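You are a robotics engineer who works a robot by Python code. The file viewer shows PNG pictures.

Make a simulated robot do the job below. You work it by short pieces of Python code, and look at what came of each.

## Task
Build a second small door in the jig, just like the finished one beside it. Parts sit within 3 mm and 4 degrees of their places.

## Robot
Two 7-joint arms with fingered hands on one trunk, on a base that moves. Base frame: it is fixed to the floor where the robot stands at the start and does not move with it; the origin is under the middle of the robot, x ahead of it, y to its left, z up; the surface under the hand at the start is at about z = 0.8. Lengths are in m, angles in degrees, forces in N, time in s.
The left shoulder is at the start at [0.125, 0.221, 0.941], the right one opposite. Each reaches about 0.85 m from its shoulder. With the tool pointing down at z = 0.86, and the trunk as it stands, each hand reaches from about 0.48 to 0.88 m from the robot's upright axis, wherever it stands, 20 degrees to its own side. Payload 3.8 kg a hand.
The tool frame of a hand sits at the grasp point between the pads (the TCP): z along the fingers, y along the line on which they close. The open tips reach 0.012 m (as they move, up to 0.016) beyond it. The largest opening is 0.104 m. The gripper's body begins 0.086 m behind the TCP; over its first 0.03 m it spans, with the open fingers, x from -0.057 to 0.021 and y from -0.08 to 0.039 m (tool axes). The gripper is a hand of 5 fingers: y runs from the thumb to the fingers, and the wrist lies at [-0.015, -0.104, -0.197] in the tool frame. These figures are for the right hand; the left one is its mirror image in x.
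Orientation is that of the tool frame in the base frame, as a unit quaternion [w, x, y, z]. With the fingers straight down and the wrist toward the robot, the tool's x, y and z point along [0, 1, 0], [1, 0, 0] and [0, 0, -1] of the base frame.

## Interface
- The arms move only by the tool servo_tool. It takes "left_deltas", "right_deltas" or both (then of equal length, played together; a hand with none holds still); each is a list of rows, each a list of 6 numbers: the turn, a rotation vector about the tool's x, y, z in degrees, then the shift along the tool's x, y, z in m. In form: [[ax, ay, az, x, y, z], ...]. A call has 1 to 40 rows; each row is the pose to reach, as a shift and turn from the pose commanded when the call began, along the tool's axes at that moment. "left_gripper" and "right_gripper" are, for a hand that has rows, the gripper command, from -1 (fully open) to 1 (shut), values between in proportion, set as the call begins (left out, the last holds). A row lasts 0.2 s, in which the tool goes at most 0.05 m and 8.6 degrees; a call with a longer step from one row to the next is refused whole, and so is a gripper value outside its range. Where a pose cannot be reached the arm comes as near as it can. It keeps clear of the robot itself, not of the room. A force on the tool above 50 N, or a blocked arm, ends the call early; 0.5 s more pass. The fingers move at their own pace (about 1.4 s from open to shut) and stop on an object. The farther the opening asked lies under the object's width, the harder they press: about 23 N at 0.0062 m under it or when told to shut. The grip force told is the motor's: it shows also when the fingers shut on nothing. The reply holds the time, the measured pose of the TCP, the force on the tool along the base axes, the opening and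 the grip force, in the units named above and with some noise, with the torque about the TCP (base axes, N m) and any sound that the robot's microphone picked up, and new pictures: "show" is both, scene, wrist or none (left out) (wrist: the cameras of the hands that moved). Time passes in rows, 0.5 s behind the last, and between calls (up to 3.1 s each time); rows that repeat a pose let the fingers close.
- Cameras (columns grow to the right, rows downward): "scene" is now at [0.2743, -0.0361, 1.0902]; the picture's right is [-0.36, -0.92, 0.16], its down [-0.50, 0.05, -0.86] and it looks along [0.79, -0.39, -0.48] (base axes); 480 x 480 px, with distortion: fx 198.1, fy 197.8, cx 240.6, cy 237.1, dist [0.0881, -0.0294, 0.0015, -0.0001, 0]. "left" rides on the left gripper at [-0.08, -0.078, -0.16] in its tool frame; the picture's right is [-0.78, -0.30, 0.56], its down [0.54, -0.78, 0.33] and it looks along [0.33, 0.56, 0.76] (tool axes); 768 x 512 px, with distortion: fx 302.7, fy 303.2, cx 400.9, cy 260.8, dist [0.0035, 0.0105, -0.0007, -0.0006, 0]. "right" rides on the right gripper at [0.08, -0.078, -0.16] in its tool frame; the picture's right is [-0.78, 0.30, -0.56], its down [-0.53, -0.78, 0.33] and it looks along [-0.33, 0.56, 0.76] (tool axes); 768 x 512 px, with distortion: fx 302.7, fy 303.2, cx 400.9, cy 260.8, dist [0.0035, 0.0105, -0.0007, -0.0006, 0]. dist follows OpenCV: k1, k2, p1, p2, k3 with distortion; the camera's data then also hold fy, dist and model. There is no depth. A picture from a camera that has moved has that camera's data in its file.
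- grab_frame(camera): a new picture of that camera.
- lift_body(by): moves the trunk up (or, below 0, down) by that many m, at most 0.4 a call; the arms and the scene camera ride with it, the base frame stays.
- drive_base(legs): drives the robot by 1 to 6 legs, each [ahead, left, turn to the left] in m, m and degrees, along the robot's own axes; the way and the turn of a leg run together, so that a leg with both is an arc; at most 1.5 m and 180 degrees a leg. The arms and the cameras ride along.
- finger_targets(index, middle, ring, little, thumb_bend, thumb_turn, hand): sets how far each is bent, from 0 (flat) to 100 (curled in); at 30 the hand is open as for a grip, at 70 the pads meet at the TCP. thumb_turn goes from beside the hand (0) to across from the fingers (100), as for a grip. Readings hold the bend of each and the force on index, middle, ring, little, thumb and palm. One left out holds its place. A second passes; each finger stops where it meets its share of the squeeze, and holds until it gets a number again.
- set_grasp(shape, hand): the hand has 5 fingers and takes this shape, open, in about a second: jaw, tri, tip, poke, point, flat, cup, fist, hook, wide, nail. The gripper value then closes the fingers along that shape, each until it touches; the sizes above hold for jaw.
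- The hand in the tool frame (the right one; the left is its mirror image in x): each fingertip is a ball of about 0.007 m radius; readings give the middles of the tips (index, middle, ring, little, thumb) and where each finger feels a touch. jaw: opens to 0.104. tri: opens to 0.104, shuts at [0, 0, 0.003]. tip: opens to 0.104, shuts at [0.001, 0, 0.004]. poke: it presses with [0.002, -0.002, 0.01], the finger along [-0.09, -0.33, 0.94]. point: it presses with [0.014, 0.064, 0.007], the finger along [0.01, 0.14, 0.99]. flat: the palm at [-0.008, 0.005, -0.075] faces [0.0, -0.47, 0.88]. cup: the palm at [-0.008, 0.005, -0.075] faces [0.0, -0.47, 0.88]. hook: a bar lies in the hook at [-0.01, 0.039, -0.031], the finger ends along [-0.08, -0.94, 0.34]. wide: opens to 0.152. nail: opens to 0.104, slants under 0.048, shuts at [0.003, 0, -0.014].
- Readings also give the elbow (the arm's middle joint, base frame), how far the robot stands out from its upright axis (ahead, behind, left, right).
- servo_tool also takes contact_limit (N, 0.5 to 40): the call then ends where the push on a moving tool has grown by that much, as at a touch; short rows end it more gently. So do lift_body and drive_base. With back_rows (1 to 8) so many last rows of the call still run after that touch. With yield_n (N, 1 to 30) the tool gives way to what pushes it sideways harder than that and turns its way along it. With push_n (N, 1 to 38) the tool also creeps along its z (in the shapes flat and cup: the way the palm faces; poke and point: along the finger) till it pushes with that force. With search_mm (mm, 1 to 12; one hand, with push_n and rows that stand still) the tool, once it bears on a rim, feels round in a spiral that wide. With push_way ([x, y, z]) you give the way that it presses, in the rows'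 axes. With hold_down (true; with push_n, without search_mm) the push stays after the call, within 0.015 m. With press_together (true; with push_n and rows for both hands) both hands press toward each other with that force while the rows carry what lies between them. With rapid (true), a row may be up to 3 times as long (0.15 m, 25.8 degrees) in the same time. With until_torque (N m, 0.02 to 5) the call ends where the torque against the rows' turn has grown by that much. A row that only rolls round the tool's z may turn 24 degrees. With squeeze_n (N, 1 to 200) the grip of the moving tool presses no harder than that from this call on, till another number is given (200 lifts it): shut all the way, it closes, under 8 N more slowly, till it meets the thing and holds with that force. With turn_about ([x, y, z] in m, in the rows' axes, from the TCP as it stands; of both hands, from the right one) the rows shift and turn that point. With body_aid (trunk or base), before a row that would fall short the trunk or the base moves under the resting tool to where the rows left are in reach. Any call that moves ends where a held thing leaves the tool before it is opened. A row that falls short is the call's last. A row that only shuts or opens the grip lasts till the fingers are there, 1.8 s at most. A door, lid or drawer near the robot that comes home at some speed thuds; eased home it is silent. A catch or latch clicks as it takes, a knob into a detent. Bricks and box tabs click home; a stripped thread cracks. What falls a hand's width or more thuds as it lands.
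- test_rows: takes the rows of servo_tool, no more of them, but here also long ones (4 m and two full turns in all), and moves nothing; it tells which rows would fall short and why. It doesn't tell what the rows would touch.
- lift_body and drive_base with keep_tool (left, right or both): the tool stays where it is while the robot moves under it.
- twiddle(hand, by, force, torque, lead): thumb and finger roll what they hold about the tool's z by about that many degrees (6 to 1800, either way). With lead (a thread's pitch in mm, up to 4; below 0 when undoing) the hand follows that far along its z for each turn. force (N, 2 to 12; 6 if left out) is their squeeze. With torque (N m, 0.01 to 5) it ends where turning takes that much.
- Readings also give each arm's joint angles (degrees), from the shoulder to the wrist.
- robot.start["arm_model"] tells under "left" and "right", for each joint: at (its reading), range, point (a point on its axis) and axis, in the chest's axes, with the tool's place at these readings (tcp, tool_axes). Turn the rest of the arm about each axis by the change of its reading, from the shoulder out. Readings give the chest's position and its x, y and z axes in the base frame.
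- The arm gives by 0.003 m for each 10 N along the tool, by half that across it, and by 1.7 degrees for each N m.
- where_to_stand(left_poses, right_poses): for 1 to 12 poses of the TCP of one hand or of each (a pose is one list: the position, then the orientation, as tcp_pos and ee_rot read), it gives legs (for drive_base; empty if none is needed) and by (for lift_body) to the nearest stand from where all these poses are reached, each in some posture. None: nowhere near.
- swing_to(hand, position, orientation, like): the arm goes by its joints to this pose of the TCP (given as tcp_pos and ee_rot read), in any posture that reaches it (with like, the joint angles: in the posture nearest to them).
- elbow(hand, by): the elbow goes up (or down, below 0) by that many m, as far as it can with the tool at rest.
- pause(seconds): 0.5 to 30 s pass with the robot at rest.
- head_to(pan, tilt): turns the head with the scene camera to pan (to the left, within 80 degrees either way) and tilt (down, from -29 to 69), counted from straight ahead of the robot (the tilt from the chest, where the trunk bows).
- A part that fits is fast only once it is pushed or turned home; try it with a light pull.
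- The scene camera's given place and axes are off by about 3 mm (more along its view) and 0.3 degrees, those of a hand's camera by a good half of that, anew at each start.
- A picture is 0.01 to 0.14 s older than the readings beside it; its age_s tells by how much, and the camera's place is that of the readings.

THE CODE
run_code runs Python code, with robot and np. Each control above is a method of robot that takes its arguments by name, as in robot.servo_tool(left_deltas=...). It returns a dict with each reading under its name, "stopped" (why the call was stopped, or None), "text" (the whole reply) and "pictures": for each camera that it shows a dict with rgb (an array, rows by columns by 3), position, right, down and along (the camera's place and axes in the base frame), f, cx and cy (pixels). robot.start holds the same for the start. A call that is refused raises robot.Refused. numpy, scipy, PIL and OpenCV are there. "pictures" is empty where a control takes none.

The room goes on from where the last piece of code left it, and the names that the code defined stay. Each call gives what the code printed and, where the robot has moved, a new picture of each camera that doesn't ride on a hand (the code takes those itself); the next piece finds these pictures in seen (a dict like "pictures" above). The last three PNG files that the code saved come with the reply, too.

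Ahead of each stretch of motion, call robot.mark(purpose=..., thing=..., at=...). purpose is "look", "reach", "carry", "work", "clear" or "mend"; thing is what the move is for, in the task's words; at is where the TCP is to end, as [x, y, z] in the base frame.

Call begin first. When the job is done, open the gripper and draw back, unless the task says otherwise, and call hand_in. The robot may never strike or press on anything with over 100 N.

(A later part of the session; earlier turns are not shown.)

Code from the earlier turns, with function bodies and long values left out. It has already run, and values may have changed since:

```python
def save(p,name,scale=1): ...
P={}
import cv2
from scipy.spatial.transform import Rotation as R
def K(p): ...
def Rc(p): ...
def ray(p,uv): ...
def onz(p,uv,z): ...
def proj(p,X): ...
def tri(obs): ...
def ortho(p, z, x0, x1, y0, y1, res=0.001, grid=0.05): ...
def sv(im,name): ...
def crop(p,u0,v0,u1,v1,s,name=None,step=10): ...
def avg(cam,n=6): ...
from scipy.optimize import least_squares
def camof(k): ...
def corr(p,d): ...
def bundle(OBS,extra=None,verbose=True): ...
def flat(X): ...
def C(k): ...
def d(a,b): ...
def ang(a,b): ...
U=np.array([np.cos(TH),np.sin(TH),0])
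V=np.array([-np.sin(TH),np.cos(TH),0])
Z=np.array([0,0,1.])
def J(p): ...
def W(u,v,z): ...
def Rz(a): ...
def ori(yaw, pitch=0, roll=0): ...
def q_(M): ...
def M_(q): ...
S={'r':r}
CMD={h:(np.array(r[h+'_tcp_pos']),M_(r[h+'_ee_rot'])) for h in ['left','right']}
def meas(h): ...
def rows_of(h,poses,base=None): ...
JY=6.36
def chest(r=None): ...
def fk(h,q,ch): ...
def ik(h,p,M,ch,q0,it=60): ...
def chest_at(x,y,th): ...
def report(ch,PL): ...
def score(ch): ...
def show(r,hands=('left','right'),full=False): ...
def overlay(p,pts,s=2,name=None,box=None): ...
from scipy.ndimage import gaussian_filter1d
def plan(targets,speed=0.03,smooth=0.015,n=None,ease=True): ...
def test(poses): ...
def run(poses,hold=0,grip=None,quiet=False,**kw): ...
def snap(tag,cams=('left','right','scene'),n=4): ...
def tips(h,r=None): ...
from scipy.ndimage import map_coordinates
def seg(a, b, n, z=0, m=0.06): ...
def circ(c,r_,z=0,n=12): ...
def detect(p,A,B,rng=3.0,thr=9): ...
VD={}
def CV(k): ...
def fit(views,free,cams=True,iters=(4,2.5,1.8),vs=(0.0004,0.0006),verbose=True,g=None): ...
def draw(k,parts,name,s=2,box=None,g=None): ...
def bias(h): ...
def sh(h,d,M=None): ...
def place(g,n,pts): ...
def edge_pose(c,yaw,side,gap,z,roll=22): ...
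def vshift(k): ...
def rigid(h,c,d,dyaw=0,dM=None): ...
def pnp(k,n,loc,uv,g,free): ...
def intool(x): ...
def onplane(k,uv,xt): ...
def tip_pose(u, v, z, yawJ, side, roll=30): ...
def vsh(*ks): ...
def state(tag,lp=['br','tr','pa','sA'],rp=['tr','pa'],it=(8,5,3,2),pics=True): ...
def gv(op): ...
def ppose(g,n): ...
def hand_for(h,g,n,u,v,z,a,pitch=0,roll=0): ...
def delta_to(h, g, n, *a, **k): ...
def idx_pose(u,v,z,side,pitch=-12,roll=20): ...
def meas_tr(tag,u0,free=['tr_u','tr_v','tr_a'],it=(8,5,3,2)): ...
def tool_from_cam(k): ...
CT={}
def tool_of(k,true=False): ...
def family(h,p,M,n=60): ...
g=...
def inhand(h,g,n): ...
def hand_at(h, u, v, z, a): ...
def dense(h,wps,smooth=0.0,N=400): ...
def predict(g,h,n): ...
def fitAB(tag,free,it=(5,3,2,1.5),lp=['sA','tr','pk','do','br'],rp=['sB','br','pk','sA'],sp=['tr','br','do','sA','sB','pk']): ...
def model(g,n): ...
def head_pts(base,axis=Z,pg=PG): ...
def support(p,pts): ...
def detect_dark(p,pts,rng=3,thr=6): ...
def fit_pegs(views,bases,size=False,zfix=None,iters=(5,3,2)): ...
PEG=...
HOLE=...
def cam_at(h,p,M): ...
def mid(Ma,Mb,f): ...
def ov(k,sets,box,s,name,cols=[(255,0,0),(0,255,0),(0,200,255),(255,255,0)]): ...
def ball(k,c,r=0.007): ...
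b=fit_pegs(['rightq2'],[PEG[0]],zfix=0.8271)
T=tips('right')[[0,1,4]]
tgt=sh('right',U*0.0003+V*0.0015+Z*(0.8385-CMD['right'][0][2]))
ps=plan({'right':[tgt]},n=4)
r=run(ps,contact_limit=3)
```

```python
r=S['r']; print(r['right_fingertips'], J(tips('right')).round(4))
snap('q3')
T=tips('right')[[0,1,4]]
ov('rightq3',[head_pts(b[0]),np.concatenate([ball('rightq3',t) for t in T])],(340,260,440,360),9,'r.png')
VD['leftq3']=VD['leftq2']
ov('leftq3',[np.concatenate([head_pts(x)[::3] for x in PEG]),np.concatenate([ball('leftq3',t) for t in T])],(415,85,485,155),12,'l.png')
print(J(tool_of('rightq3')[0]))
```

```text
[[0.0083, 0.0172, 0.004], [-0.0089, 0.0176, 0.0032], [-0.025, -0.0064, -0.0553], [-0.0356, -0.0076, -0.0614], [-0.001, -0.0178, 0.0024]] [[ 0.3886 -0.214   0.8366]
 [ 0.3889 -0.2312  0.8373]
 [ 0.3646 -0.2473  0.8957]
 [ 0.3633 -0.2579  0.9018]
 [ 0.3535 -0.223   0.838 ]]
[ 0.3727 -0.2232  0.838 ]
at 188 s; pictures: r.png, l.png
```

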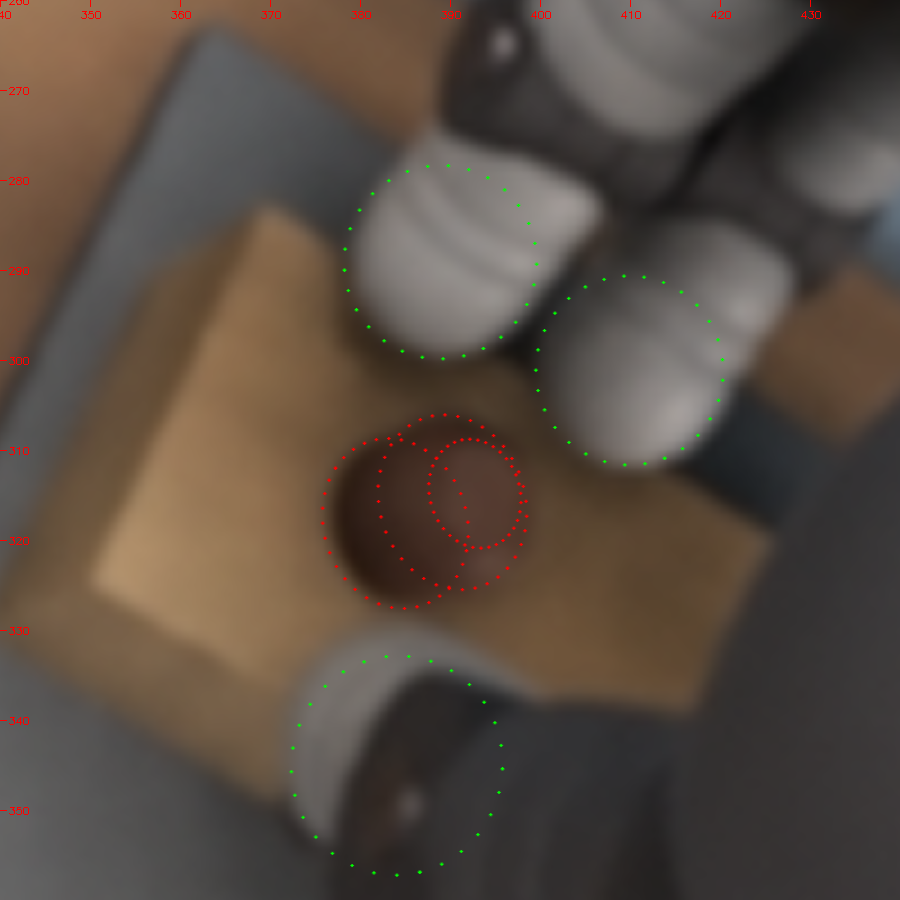

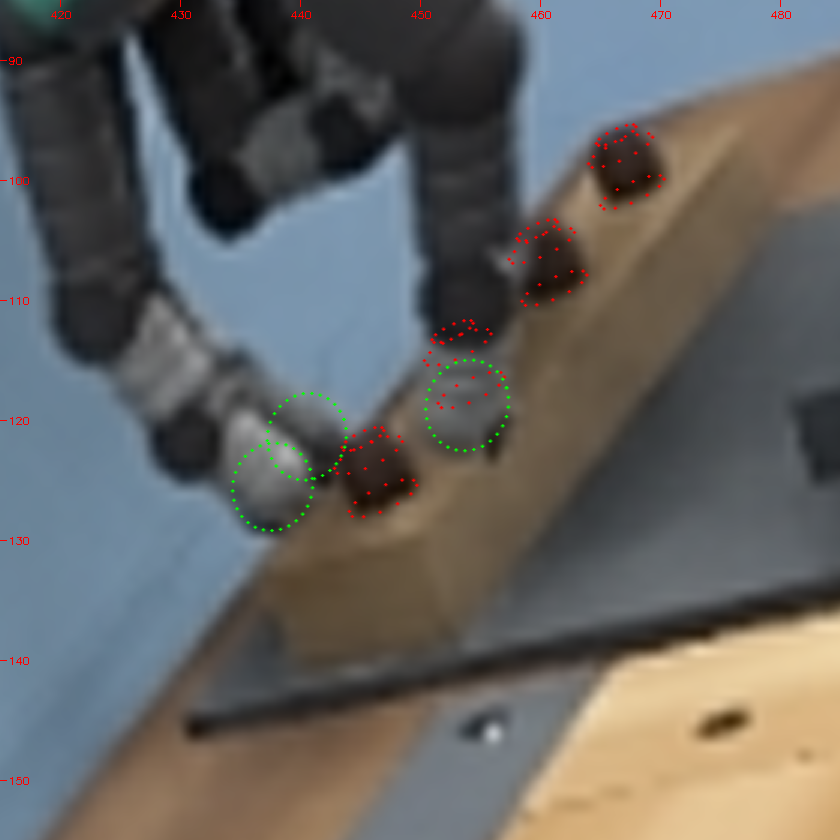

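```python
def rest(h='right',n=6):
    rs=[robot.grab_frame(camera=h) for _ in range(n)]
    p=np.mean([r[h+'_tcp_pos'] for r in rs],0); M=R.from_matrix([M_(r[h+'_ee_rot']) for r in rs]).mean().as_matrix()
    ft=np.mean([r[h+'_fingertips'] for r in rs],0); F=np.mean([r[h+'_wrist_force'] for r in rs],0)
    S['r']=rs[-1]
    print('rest t',rs[-1]['t'],J(p).round(4),'err',((J(p)-J(CMD[h][0]))*1000).round(1),'F',F.round(1),'open',np.mean([r[h+'_opening'] for r in rs]).round(4),'ff',np.mean([r[h+'_finger forces'] for r in rs],0).round(1),'tips',(ft[[0,1,4]]*1000).round(1).tolist())
    return p,M,ft
p,M,ft=rest()
print(J(p+ft[[0,1,4]]@M.T).round(4))
print(CT['right'][0], M.T@(P['rightq3']['position']-p))
b=fit_pegs(['rightq3'],[PEG[0]],zfix=0.8271); print('peg in tool',(M.T@(b[0]-p)*1000).round(1))
```

```text
Traceback (most recent call last):
  File "code81", line 9, in <module>
    p,M,ft=rest()
           ~~~~^^
  File "code81", line 4, in rest
    p=np.mean([r[h+'_tcp_pos'] for r in rs],0); M=R.from_matrix([M_(r[h+'_ee_rot']) for r in rs]).mean().as_matrix()
               ~^^^^^^^^^^^^^^
KeyError: 'right_tcp_pos'
at 188 s; pictures: none, as the robot has not moved
```

```python
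print(robot.grab_frame(camera='right').keys())
for k in ['rightq0','rightq1','rightq2','rightq3']: print(k,J(tool_of(k)[0]).round(4))
print(CT['right'][0])
p,M=tool_of('rightq3')
b=fit_pegs(['rightq3'],[PEG[0]],zfix=0.8271); print('peg in tool',(M.T@(b[0]-p)*1000).round(1))
```

```text
dict_keys(['stopped', 'text', 'taken', 'pictures'])
rightq0 [ 0.1477 -0.1293  0.8225]
rightq1 [ 0.2995 -0.2072  0.8849]
rightq2 [ 0.3725 -0.2242  0.8553]
rightq3 [ 0.3727 -0.2232  0.838 ]
[ 0.0811 -0.079  -0.1626]
n 16 med 0.11 [[0.3738, -0.2226, 0.8271]] {'r': 0.0062, 'h1': 0.0079, 'r2': 0.0038, 'H': 0.0108}
peg in tool [ 0.5  1.1 10.9]
at 188 s; pictures: none, as the robot has not moved
```

```python
tgt=sh('right',V*0.0005-Z*0.0035)
ps=plan({'right':[tgt]},n=2,ease=False)
r=run(ps,contact_limit=2,hold=1)
print(r['right_fingertips'], J(tips('right')).round(4), r.get('right_touch'))
snap('q4'); print(J(tool_of('rightq4')[0]))
T=tips('right')[[0,1,4]]
ov('rightq4',[head_pts(b[0]),np.concatenate([ball('rightq4',t) for t in T])],(340,260,440,360),9,'r.png')
VD['leftq4']=VD['leftq2']
ov('leftq4',[np.concatenate([head_pts(x)[::3] for x in PEG[:1]]),np.concatenate([ball('leftq4',t)[::2] for t in T])],(415,85,485,155),12,'l.png')
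```

```text
t 189.3 stopped: stopped in row 3 (right hand): the force on the tool changed by as much as was asked; the commanded pose now lies on the row's line, as far along as the tool got
  right J [ 0.3717 -0.2209  0.8378] err mm [-0.5 -1.5  2.8] deg [ 0.2 -0.2 -0.4] F [-0.1, -0.3, 1.2] M [0.02, -0.01, 0.01] open 0.021 grip 0.1
     q [103.3, 29.1, -83.9, 58.0, 69.6, -58.4, 26.8] elb [0.426, -0.3878, 1.025] ff [0.9, 0.4, 0.0, 0.1, 0.1, 0.0] bend [63.0, 63.0, 95.0, 96.0, 62.0, 100.0]
  > right_touch: [[0.0108, 0.0164, 0.012], [-0.0128, 0.015, 0.012], -, -, -]
  > right joints allow a turn about the tool's z of: [60.0, -40.0]
  > stopped in row 3 (right hand): the force on the tool changed by as much as was asked; the commanded pose now lies on the row's line, as far along as the tool got
[[0.0083, 0.0172, 0.004], [-0.0089, 0.0176, 0.0032], [-0.025, -0.0064, -0.0553], [-0.0356, -0.0076, -0.0614], [-0.001, -0.0178, 0.0024]] [[ 0.389  -0.2127  0.8339]
 [ 0.3892 -0.2299  0.8346]
 [ 0.365  -0.246   0.893 ]
 [ 0.3637 -0.2566  0.8991]
 [ 0.3539 -0.2218  0.8353]] [[0.0108, 0.0164, 0.012], [-0.0128, 0.015, 0.012], None, None, None]
[ 0.3717 -0.2223  0.8352]
at 189 s; pictures: scene, r.png, l.png
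```

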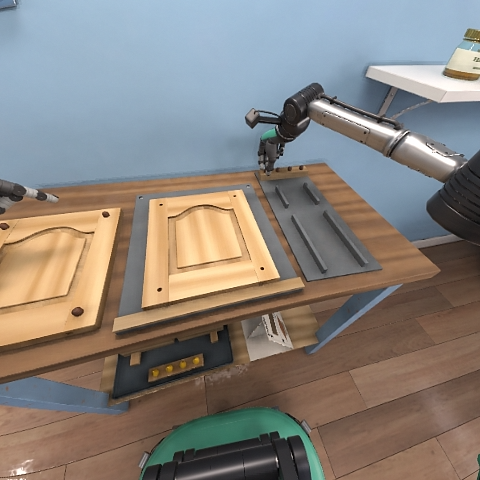

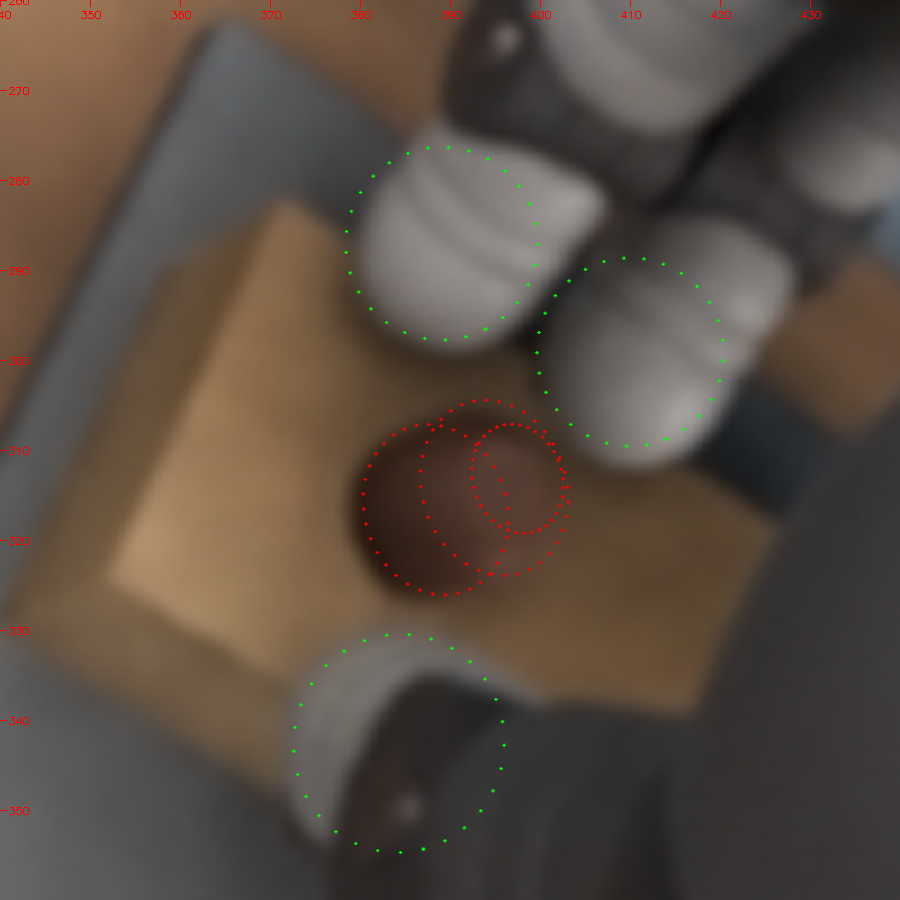

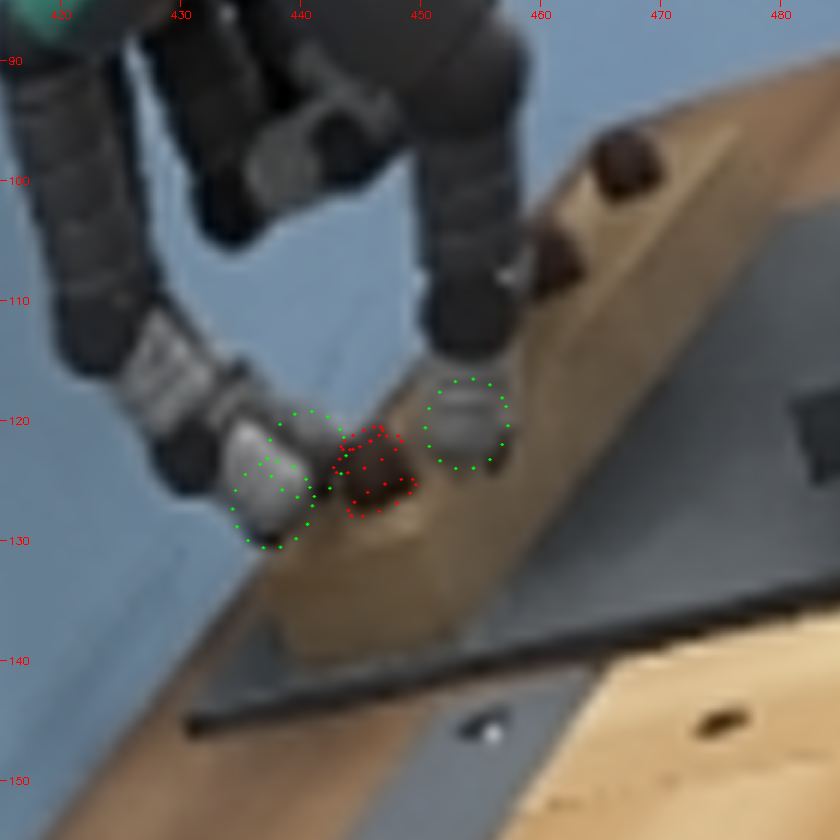

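```python
r=run({'right':[CMD['right']]*3},grip={'right':1.0},squeeze_n=7.5)
print(r['right_fingertips'], r.get('right_touch'))
snap('q5'); print(J(tool_of('rightq5')[0]))
T=tips('right')[[0,1,4]]
ov('rightq5',[head_pts(b[0]),np.concatenate([ball('rightq5',t) for t in T])],(340,260,440,360),9,'r.png')
VD['leftq5']=VD['leftq2']
ov('leftq5',[np.concatenate([head_pts(x)[::3] for x in PEG[:1]]),np.concatenate([ball('leftq5',t)[::2] for t in T])],(415,85,485,155),12,'l.png')
```

```text
t 191.0 stopped: None
  right J [ 0.3714 -0.2208  0.8383] err mm [-0.3  0.1  0.5] deg [0. 0. 0.] F [-0.6, -0.4, 2.9] M [0.02, 0.03, 0.03] open 0.0038 grip 7.6
     q [103.3, 29.1, -83.9, 58.0, 69.6, -58.5, 26.7] elb [0.426, -0.3878, 1.025] ff [2.7, 4.6, 0.0, 0.1, 8.5, 0.0] bend [70.0, 68.0, 99.0, 99.0, 68.0, 100.0]
  > left_mean force: [-0.06, 0.04, -0.12]
  > right_mean force: [0.16, 0.12, 2.31]
  > right_touch: [[0.0056, 0.0034, 0.0047], [-0.0061, 0.005, 0.0042], -, -, [0.0004, -0.0063, 0.0056]]
  > right joints allow a turn about the tool's z of: [60.0, -40.0]
[[0.0087, 0.0067, 0.004], [-0.0091, 0.0089, 0.0037], [-0.0248, -0.0076, -0.0605], [-0.036, -0.0071, -0.0662], [-0.0004, -0.0103, 0.0027]] [[0.0056, 0.0034, 0.0047], [-0.0061, 0.005, 0.0042], None, None, [0.0004, -0.0063, 0.0056]]
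[ 0.3727 -0.2214  0.8372]
at 191 s; pictures: scene, r.png, l.png
```

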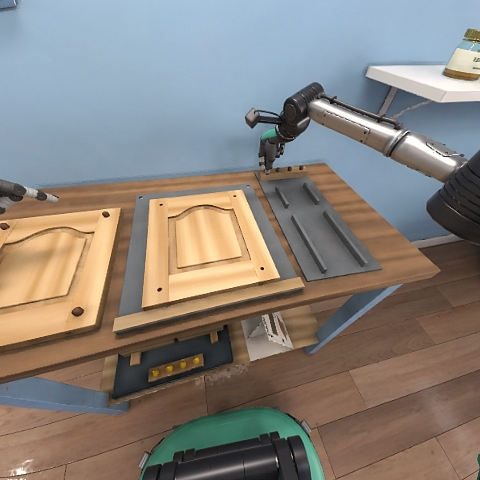

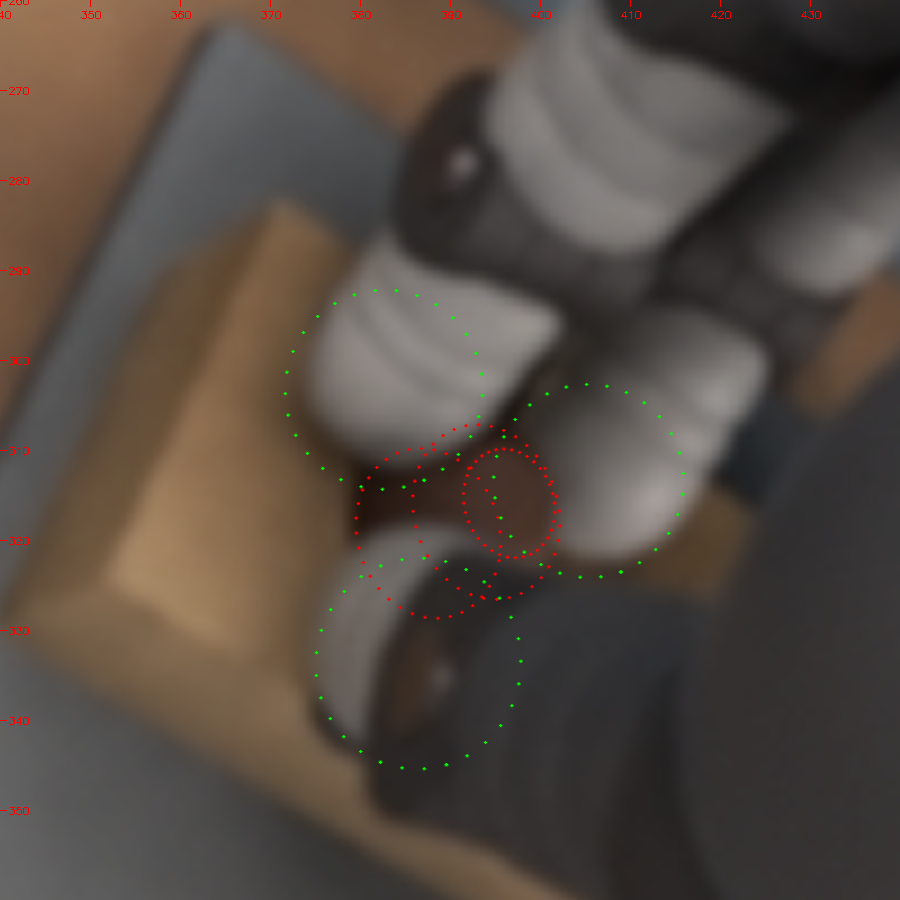

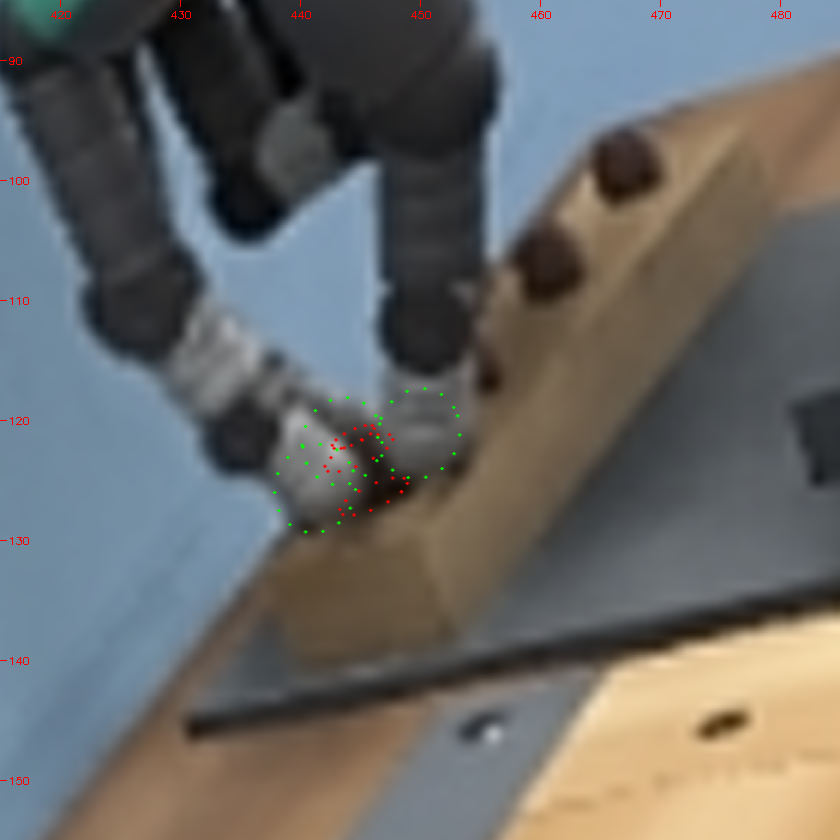

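```python
robot.mark(purpose='carry',thing='peg',at=[float(x) for x in HOLE['FR']+Z*0.011])
ps=plan({'right':[sh('right',Z*0.034)]},n=7)
r=run(ps)
print(r['right_fingertips'], r.get('right_touch'))
snap('q6',n=6); print(J(tool_of('rightq6')[0]))
crop(P['rightq6'],340,260,440,360,9,'r.png'); crop(P['leftq6'],410,80,480,150,12,'l.png'); crop(P['sq6'],245,135,295,185,16,'s.png')
```

```text
t 192.8 stopped: None
  right J [ 0.371  -0.2207  0.8715] err mm [-0.7  0.2 -0.3] deg [0. 0. 0.] F [-0.8, 0.6, 0.2] M [-0.03, -0.01, -0.01] open 0.0051 grip 7.3
     q [105.8, 28.8, -82.2, 57.6, 70.5, -61.9, 25.5] elb [0.4259, -0.389, 1.036] ff [2.6, 5.0, 0.1, 0.1, 5.8, 0.0] bend [70.0, 69.0, 100.0, 100.0, 67.0, 100.0]
  > right_touch: [[0.0047, 0.0043, 0.0039], [-0.0062, 0.0064, 0.0042], -, -, [0.0, -0.0051, 0.0042]]
  > right joints allow a turn about the tool's z of: [60.0, -40.0]
[[0.0084, 0.0062, 0.004], [-0.0091, 0.0089, 0.0037], [-0.0249, -0.0052, -0.0652], [-0.0371, -0.0059, -0.0692], [0.0007, -0.0107, 0.0023]] [[0.0047, 0.0043, 0.0039], [-0.0062, 0.0064, 0.0042], None, None, [0.0, -0.0051, 0.0042]]
[ 0.3716 -0.222   0.8706]
at 193 s; pictures: scene, r.png, l.png, s.png
```

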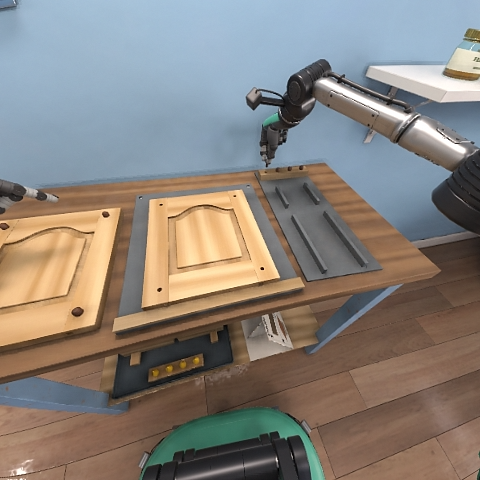

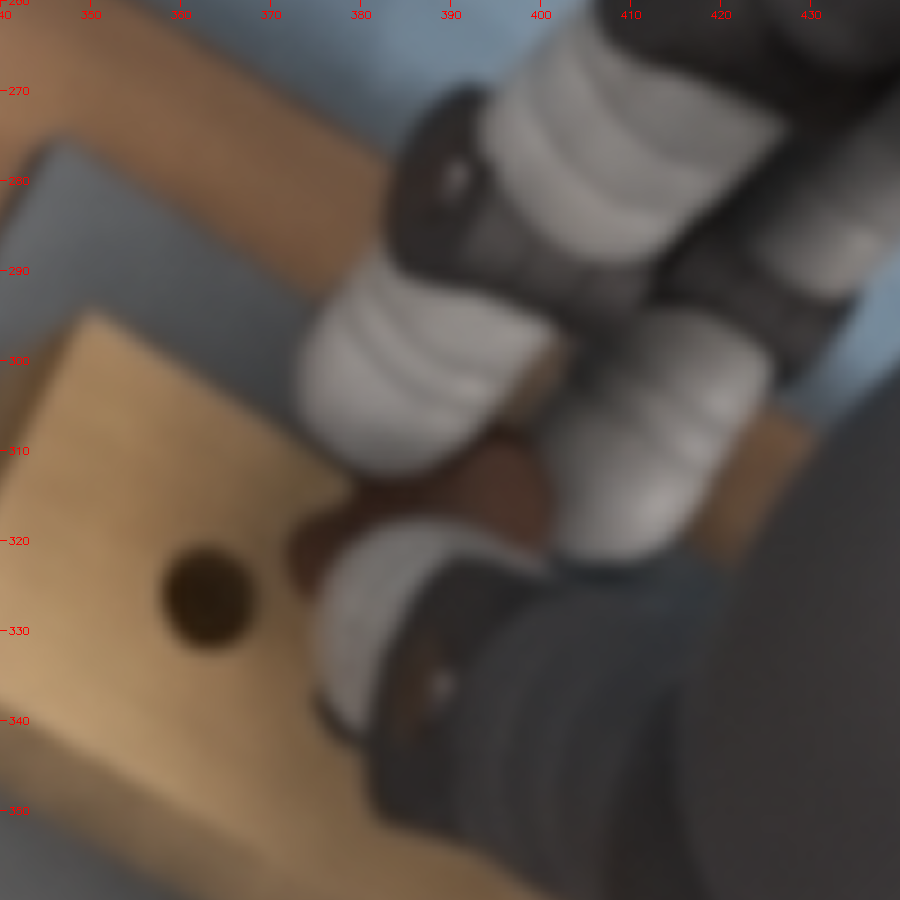

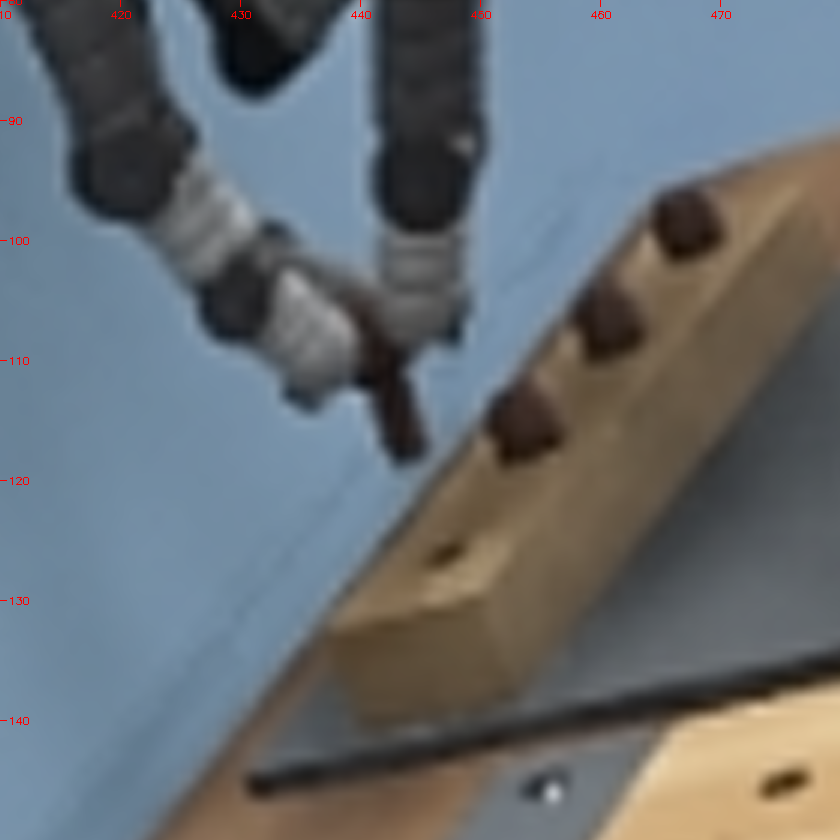

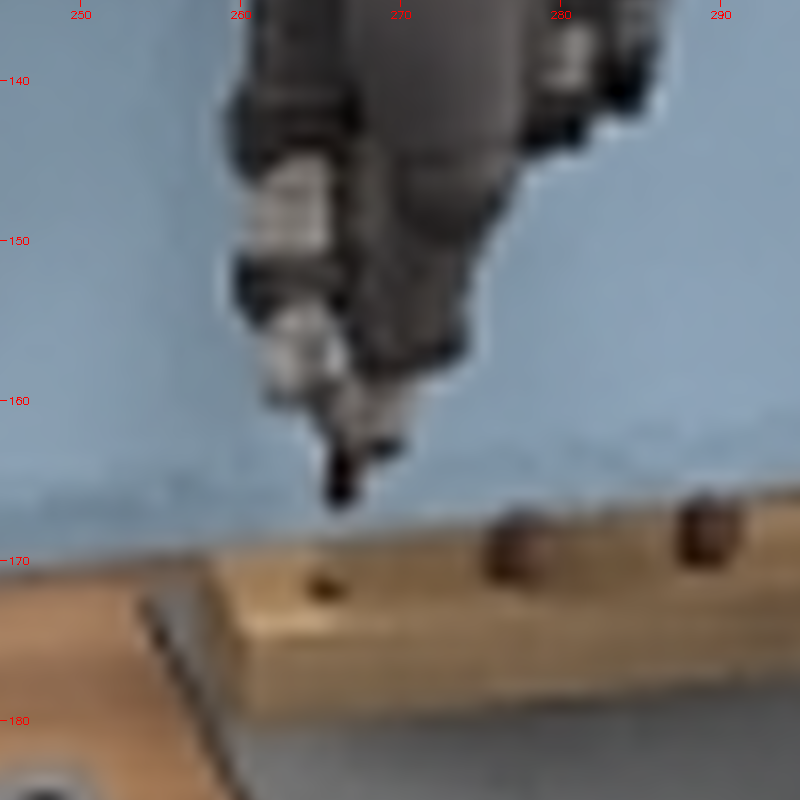

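```python
VD['leftq6']=np.array(VD['leftq2'])
fit({'leftq6':['sAo','tre','bre','sBo','do'],'sq6':['sAo','tre','bre','sBo','do']},[],cams=False,iters=(3,2,1.5),vs=(0.002,0.004),g=g); vsh('leftq6')
def ring(c,r,a=Z,n=24):
    a=np.array(a,float)/np.linalg.norm(a); e1=np.cross(a,[0.1,1,0.05]); e1/=np.linalg.norm(e1); e2=np.cross(a,e1); t=np.linspace(0,2*np.pi,n,endpoint=False)
    return c+r*(np.cos(t)[:,None]*e1+np.sin(t)[:,None]*e2)
def centroid(k,uv,rad,dark=True):
    im=np.asarray(P[k]['rgb']).astype(float)[...,0]; yy,xx=np.mgrid[:im.shape[0],:im.shape[1]]; uv=np.array(uv,float)
    for _ in range(4):
        d=np.hypot(xx-uv[0],yy-uv[1]); bg=np.median(im[(d>rad)&(d<rad+1.5)]); m=d<=rad; w=np.clip(bg-im[m]-0.15*(bg-im[m].min()),0,None); uv=np.array([(w*xx[m]).sum(),(w*yy[m]).sum()])/w.sum()
    return uv
for k,rad in [('rightq6',8),('leftq6',2.5),('sq6',1.8)]:
    u0=proj(CV(k),PEG[:1])[0]; c=centroid(k,u0,rad); print(k,u0.round(2),c.round(2))
line=np.array([PEG[0]+Z*z for z in np.arange(0,0.046,0.002)])
tip=PEG[0]+Z*(0.0333-0.016)
for k,box,s,nm in [('rightq6',(350,290,410,350),14,'r.png'),('leftq6',(430,95,465,135),22,'l.png'),('sq6',(255,150,280,178),30,'s.png')]:
    ov(k,[line,ring(tip,0.003),ring(PEG[0],0.0035),head_pts(PEG[0]+Z*0.0333)[::2]],box,s,nm)
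```

```text
leftq6 view mm [-0.7  1.1  1.1] deg [ 0.21 -0.   -0.03] {'sAo': (65, 0.25), 'tre': (16, 0.03), 'bre': (28, 0.17), 'sBo': (68, 0.14), 'do': (34, 0.48)}
sq6 view mm [ 1.  -0.7 -0.6] deg [-0.08 -0.03  0.  ] {'sAo': (67, 0.11), 'tre': (16, 0.11), 'bre': (28, 0.11), 'sBo': (68, 0.12), 'do': (42, 0.09)}
{}
view shifts J [array([ 1.1,  0.6, -1.1])]
rightq6 [362.39 325.92] [363.9  326.26]
leftq6 [446.87 126.46] [447.06 125.97]
sq6 [265.15 171.66] [265.71 171.57]
at 193 s; pictures: r.png, l.png, s.png
```

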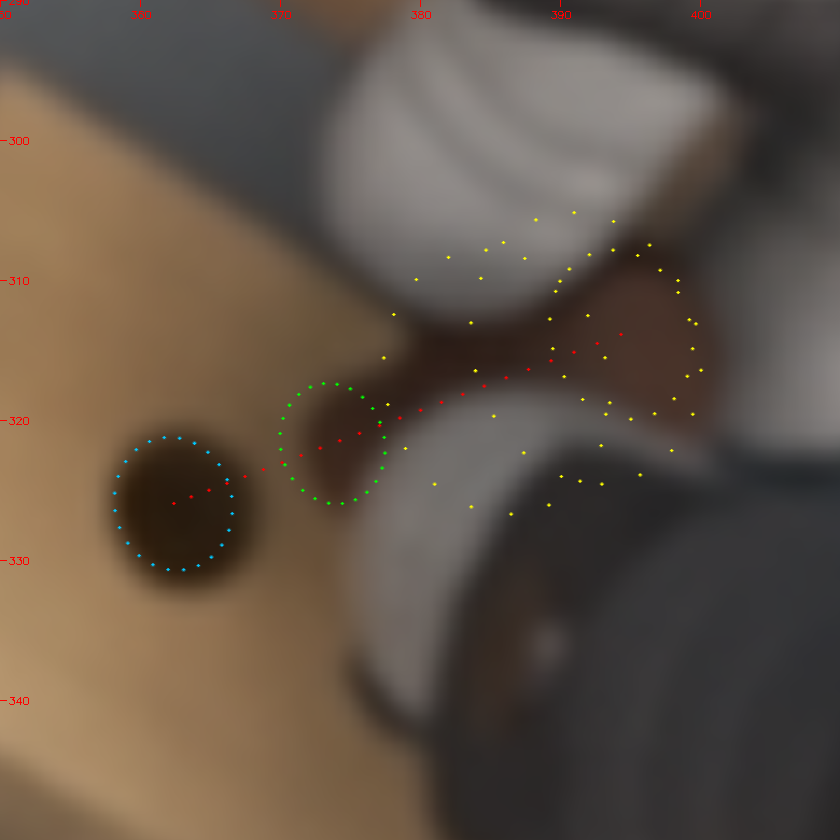

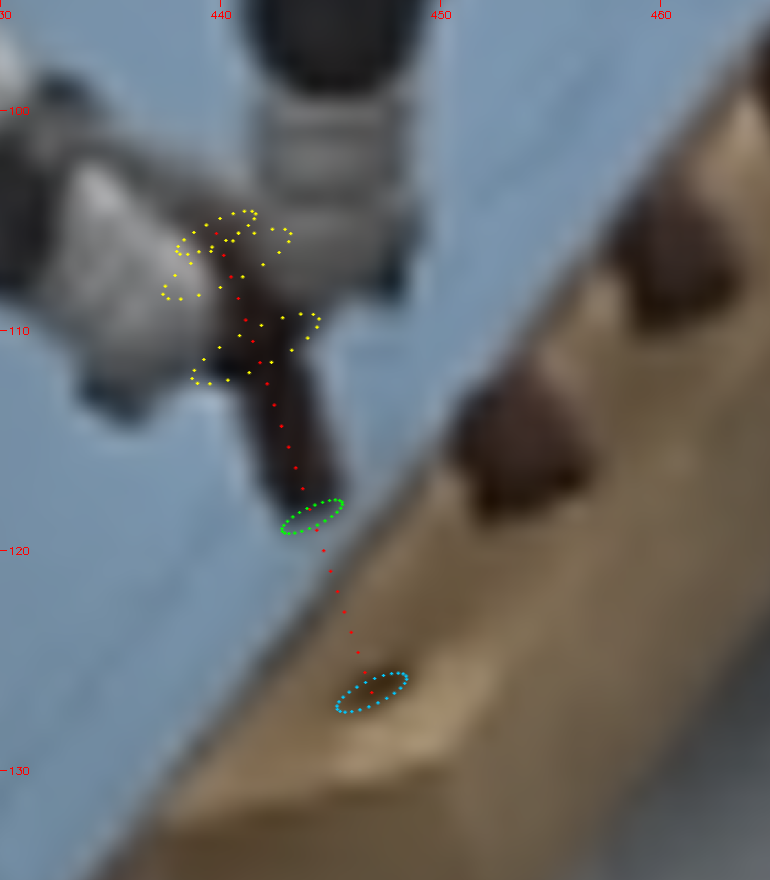

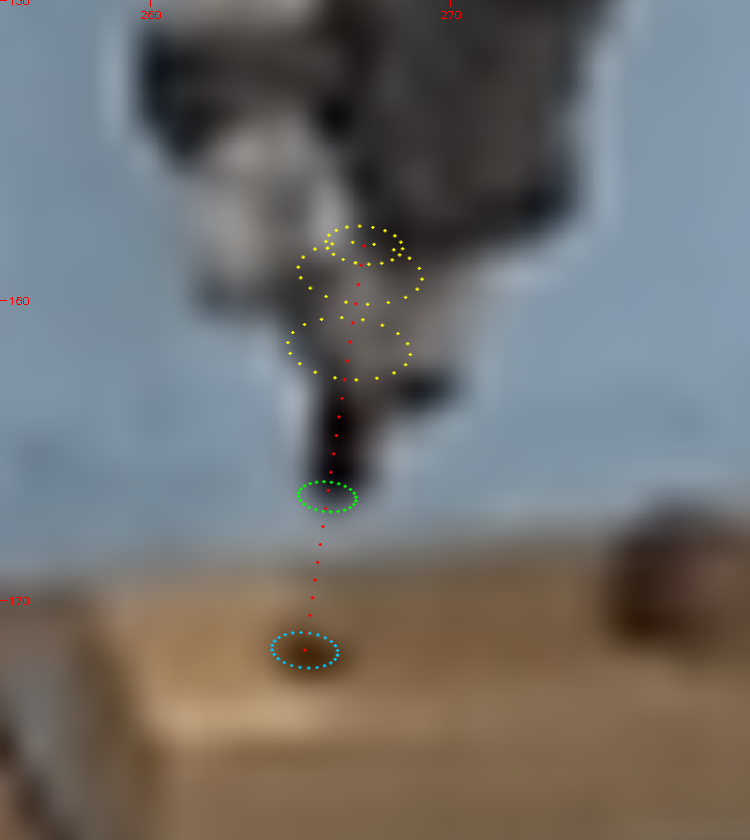

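```python
RS=0.003
def shank_pts(p,tip,axis=Z,L=0.008):
    # silhouette samples (pixels) and outward normals of the lower shank
    a=np.array(axis,float)/np.linalg.norm(axis); d=tip-p['position']; d/=np.linalg.norm(d)
    e1=np.cross(a,d); e1/=np.linalg.norm(e1); e2=np.cross(e1,a)
    if e2@d>0: e2=-e2   # toward the camera: near rim is the lower outline when seen from above
    pts=[];nr=[]
    for sgn in (1,-1):
        for l in np.linspace(0.001,L,6): pts.append(tip+a*l+sgn*e1*RS); nr.append((a,sgn*e1))
    for t in np.linspace(0.25,np.pi-0.25,9):
        w=np.cos(t)*e1+np.sin(t)*e2; pts.append(tip+w*RS); nr.append((-np.sin(t)*e1+np.cos(t)*e2,w-a*0.3))
    pts=np.array(pts); uv=proj(p,pts); tg=proj(p,pts+1e-4*np.array([x[0] for x in nr]))-uv; ou=proj(p,pts+1e-4*np.array([x[1] for x in nr]))-uv
    n=np.c_[tg[:,1],-tg[:,0]]; n/=np.linalg.norm(n,axis=1)[:,None]
    cen=proj(p,(tip+a*0.001)[None])[0]
    s=np.sign((n*ou).sum(1)); s[12:]=np.sign((n[12:]*(uv[12:]-proj(p,tip[None])[0])).sum(1))
    return uv,n*s[:,None]
def edges(k,uv,n,rng):
    im=np.asarray(P[k]['rgb']).astype(float); s=np.arange(-rng-2,rng+2.01,0.125); q=uv[:,None]+s[None,:,None]*n[:,None]
    prof=np.stack([map_coordinates(im[...,c],[q[...,1],q[...,0]],order=3,mode='nearest',prefilter=False) for c in range(3)],-1)
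    gr=gaussian_filter1d(prof[...,1],2,axis=1,order=1)*8; w=(np.abs(s)<=rng); i=np.argmax(gr*w,1); ii=np.arange(len(uv))
    out=prof[ii,np.minimum(i+14,len(s)-1)]; ins=prof[ii,np.maximum(i-8,0)]
    grey=np.abs(out[:,0]-out[:,2])<14
    ok=(gr[ii,i]>8)&~grey&(np.abs(s[i])<rng-0.1)&(ins[:,1]<110)
    return ok,s[i]
def locate(tag,hole,tip0,cams=('right','left','s'),show=True,axis=Z,hs=None):
    ks=[c+tag for c in cams]; off={}
    for k in ks:
        p=CV(k); u0=proj(p,hole[None])[0]; px=np.linalg.norm(proj(p,ring(hole,0.0036))-u0,axis=1).max()
        off[k]=(hs or {}).get(k[:-len(tag)]); off[k]=centroid(k,u0,px*1.25+0.7)-u0 if off[k] is None else np.array(off[k])-u0
    tip=np.array(tip0,float)
    for rng in (3,2,1.5):
        det={}
        for k in ks:
            uv,n=shank_pts(CV(k),tip,axis); uv=uv+off[k]; ok,s=edges(k,uv,n,rng if k[0]=='r' else rng*0.6); det[k]=(ok,uv+s[:,None]*n,n)
        def f(x):
            o=[((shank_pts(CV(k),tip+x[:3]*1e-3,axis)[0]+off[k]-d[1])*d[2]).sum(1)[d[0]]+x[3+j] for j,(k,d) in enumerate(det.items())]
            return np.r_[np.concatenate(o),x[3:]*3,(tip+x[:3]*1e-3-tip0)*1e3*0.1]
        s=least_squares(f,np.zeros(3+len(ks)),loss='cauchy',f_scale=0.4); tip=tip+s.x[:3]*1e-3
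    print('hole px off',{k:v.round(2).tolist() for k,v in off.items()},'n',[int(d[0].sum()) for d in det.values()],'med',np.median(np.abs(s.fun)).round(2),'bias',s.x[3:].round(2))
    print('tip - hole (u,v,z) mm',((J(tip)-J(hole))*1000).round(2))
    if show:
        ims=[]
        for k in ks:
            p=CV(k); c=proj(p,((hole+tip)/2+Z*0.004)[None])[0]+off[k]; h=max(10,int(0.022*p['f']/np.linalg.norm(hole-p['position']))); sc=260/h; box=(c[0]-h,c[1]-h,c[0]+h,c[1]+h); im=crop(p,*box,sc)[:519,:519]
            for pts,col in [(proj(p,ring(hole,0.0036))+off[k],(0,200,255)),(shank_pts(p,tip,axis)[0]+off[k],(0,255,0)),(det[k][1][det[k][0]],(255,0,0)),(proj(p,np.array([hole+Z*z for z in np.arange(0,0.02,0.002)]))+off[k],(255,255,0))]:
                for u in (pts-box[:2])*sc: cv2.circle(im,(int(u[0]*16),int(u[1]*16)),20,col,-1,cv2.LINE_AA,4)
            ims.append(im)
        sv(np.concatenate(ims,1),'m.png')
    return tip
tip=locate('q6',PEG[0],PEG[0]+Z*0.018)
p,M=meas('right'); print('tip in tool',(M.T@(tip-p)*1000).round(1))
```

```text
hole px off {'rightq6': [1.28, 0.41], 'leftq6': [0.31, -0.49], 'sq6': [0.57, -0.09]} n [14, 16, 15] med 0.16 bias [-0.04  0.18  0.  ]
tip - hole (u,v,z) mm [ 0.14  0.28 18.15]
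tip in tool [-0.5  2.3 26.3]
at 193 s; pictures: m.png
```

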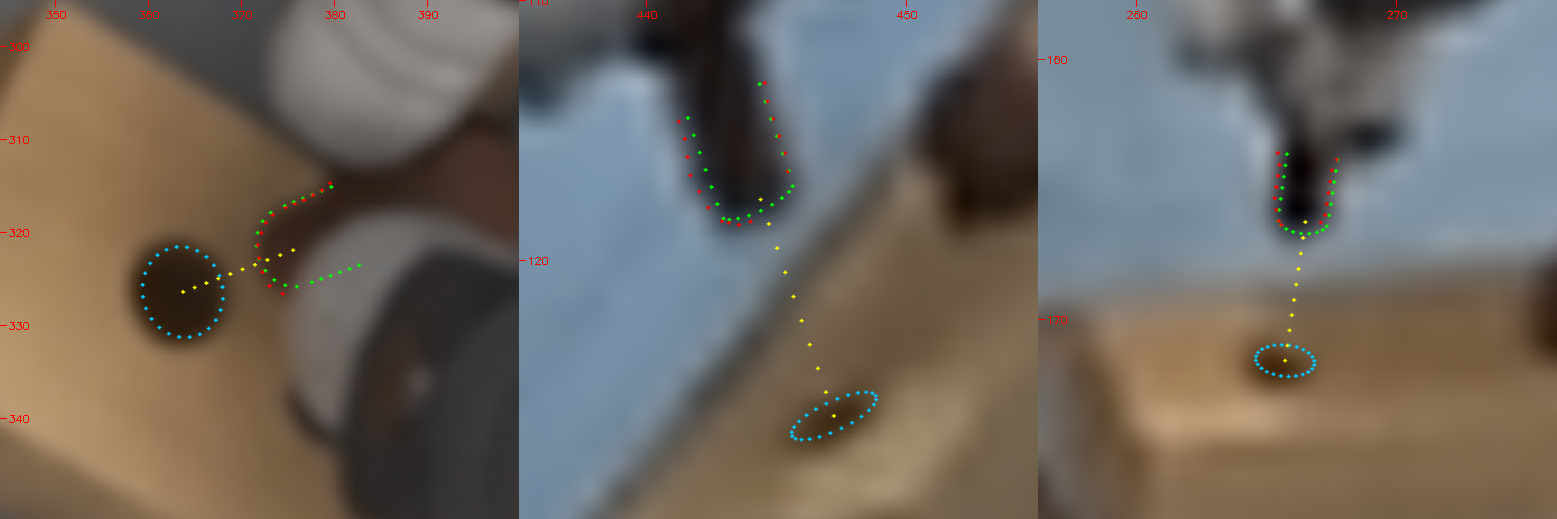

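```python
TIPT=np.array([-0.0005,0.002,0.0263])
Mh=CMD['right'][1]
pm,Mm=meas('right')
d=(HOLE['FR']+Z*0.013)-(pm+Mm@TIPT)
print(J(pm+d))
tgt=sh('right',d)
ps=plan({'right':[sh('right',d*0.5+Z*0.008),tgt]},speed=0.025,smooth=0.03)
r=run(ps,hold=1)
print(r['right_fingertips'], r.get('right_touch'))
snap('q7',n=6)
VD['leftq7']=np.array(VD['leftq6']); VD['sq7']=np.array(VD['sq6'])
RS=0.0032
tip=locate('q7',HOLE['FR'],HOLE['FR']+Z*0.013)
```

```text
[ 0.2632 -0.0952  0.8713]
t 195.1 stopped: None
  right J [ 0.2647 -0.0952  0.8699] err mm [ 0.8  0.2 -1.7] deg [0. 0. 0.] F [-0.1, 0.6, 0.6] M [0.04, 0.01, 0.03] open 0.005 grip 7.4
     q [107.7, 34.0, -86.1, 93.4, 60.9, -72.7, 56.9] elb [0.415, -0.4144, 1.0415] ff [2.9, 5.8, 0.0, 0.1, 6.2, 0.0] bend [70.0, 69.0, 100.0, 100.0, 67.0, 100.0]
  > right_touch: [[0.0051, 0.0035, 0.0042], [-0.0043, 0.0056, 0.005], -, -, [0.0003, -0.0051, 0.0043]]
  > right joints allow a turn about the tool's z of: [110.0, -110.0]
[[0.0084, 0.0062, 0.004], [-0.0091, 0.0089, 0.0037], [-0.0249, -0.0052, -0.0652], [-0.0371, -0.0059, -0.0692], [0.0, -0.01, 0.0019]] [[0.0051, 0.0035, 0.0042], [-0.0043, 0.0056, 0.005], None, None, [0.0003, -0.0051, 0.0043]]
hole px off {'rightq7': [-0.14, -1.19], 'leftq7': [-0.23, -0.11], 'sq7': [0.06, -0.78]} n [14, 10, 16] med 0.13 bias [0.01 0.04 0.26]
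tip - hole (u,v,z) mm [ 0.29 -1.48 12.02]
at 195 s; pictures: scene, m.png
```

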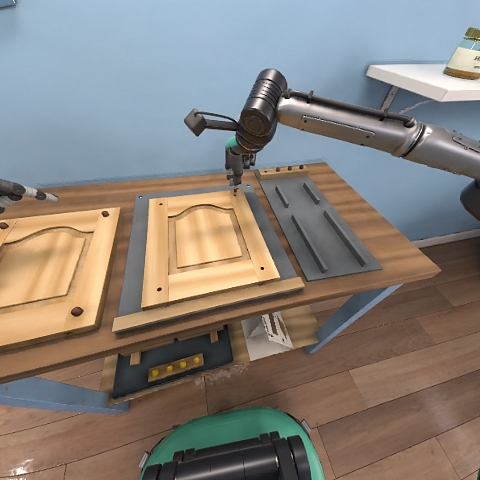

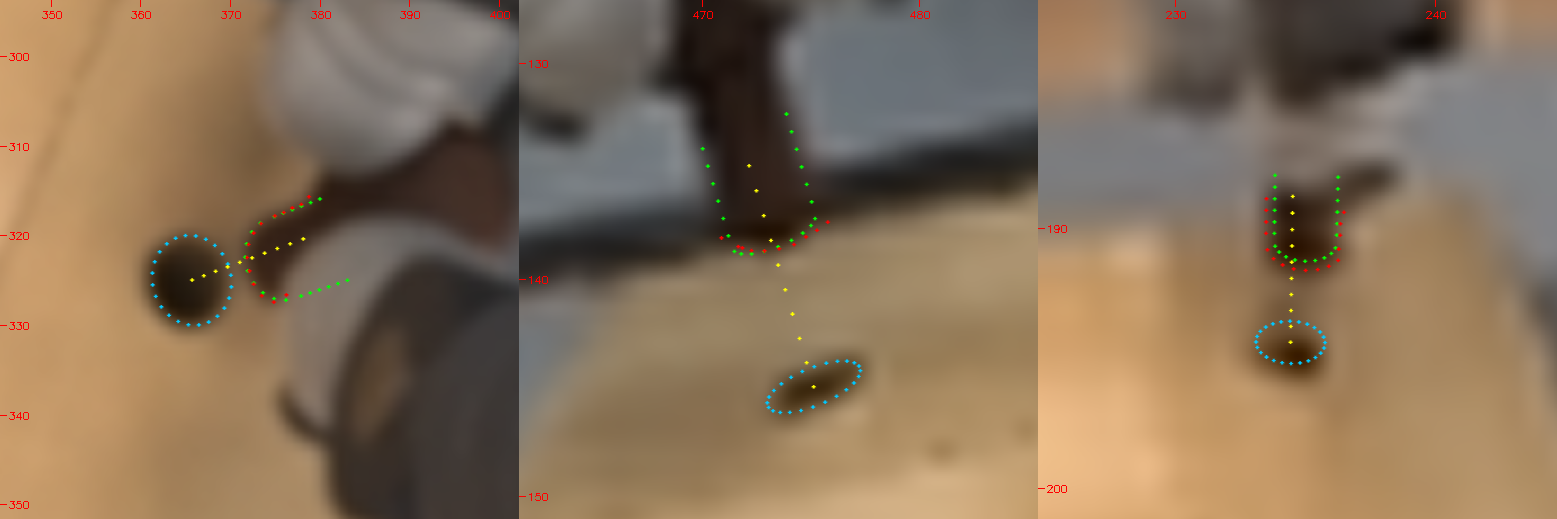

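```python
def hole_px(k,hole,r=0.0037,tip=None,rng=2.5,free_r=False):
    p=CV(k); u0=proj(p,hole[None])[0]; off=np.zeros(2); im=np.asarray(P[k]['rgb']).astype(float)
    for rg in (rng,1.5,1.0):
        uv=proj(p,ring(hole,r,n=36)); tg=np.roll(uv,-1,0)-np.roll(uv,1,0); n=np.c_[tg[:,1],-tg[:,0]]; n/=np.linalg.norm(n,axis=1)[:,None]; n*=np.sign(((uv-u0)*n).sum(1))[:,None]
        s=np.arange(-rg-2,rg+3.01,0.125); q=(uv+off)[:,None]+s[None,:,None]*n[:,None]
        pr=map_coordinates(im[...,0],[q[...,1],q[...,0]],order=3,prefilter=False); gr=gaussian_filter1d(pr,2,axis=1,order=1)*8
        i=np.argmax(gr*(np.abs(s)<=rg),1); ii=np.arange(len(uv)); ok=(gr[ii,i]>10)&(np.abs(s[i])<rg-0.1)
        if tip is not None:
            ax=proj(p,np.array([tip+Z*z for z in np.arange(0,0.016,0.001)])); rad=RS*p['f']/np.linalg.norm(tip-p['position'])
            ok&=np.linalg.norm((uv+off)[:,None]-ax[None],axis=2).min(1)>rad+(2.0 if k[0]=='r' else 0.8)
        A=np.c_[n,np.ones(len(n))][ok]; y=s[i][ok]
        sol=least_squares(lambda x:np.r_[A@x-y,x[2]*(0.3 if free_r else 3),x[:2]*0.05],np.zeros(3),loss='cauchy',f_scale=0.3).x; off=off+sol[:2]
    print(' ',k,'hole',(u0+off).round(2),'off',off.round(2),'n',ok.sum(),'dr px',sol[2].round(2))
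    return u0+off
hs={c:hole_px(c+'q7',HOLE['FR'],tip=tip,free_r=True) for c in ['right','left','s']}
tip=locate('q7',HOLE['FR'],HOLE['FR']+Z*0.012,hs=hs)
```

```text
rightq7 hole [365.05 325.09] off [-0.78 -0.96] n 34 dr px -0.25
  leftq7 hole [475.31 144.88] off [-0.01 -0.14] n 36 dr px 0.09
  sq7 hole [234.35 194.89] off [ 0.01 -0.27] n 36 dr px -0.02
hole px off {'rightq7': [-0.78, -0.96], 'leftq7': [-0.01, -0.14], 'sq7': [0.01, -0.27]} n [14, 7, 17] med 0.15 bias [-0.01  0.06  0.09]
tip - hole (u,v,z) mm [ 0.71 -1.85 12.09]
at 195 s; pictures: m.png
```

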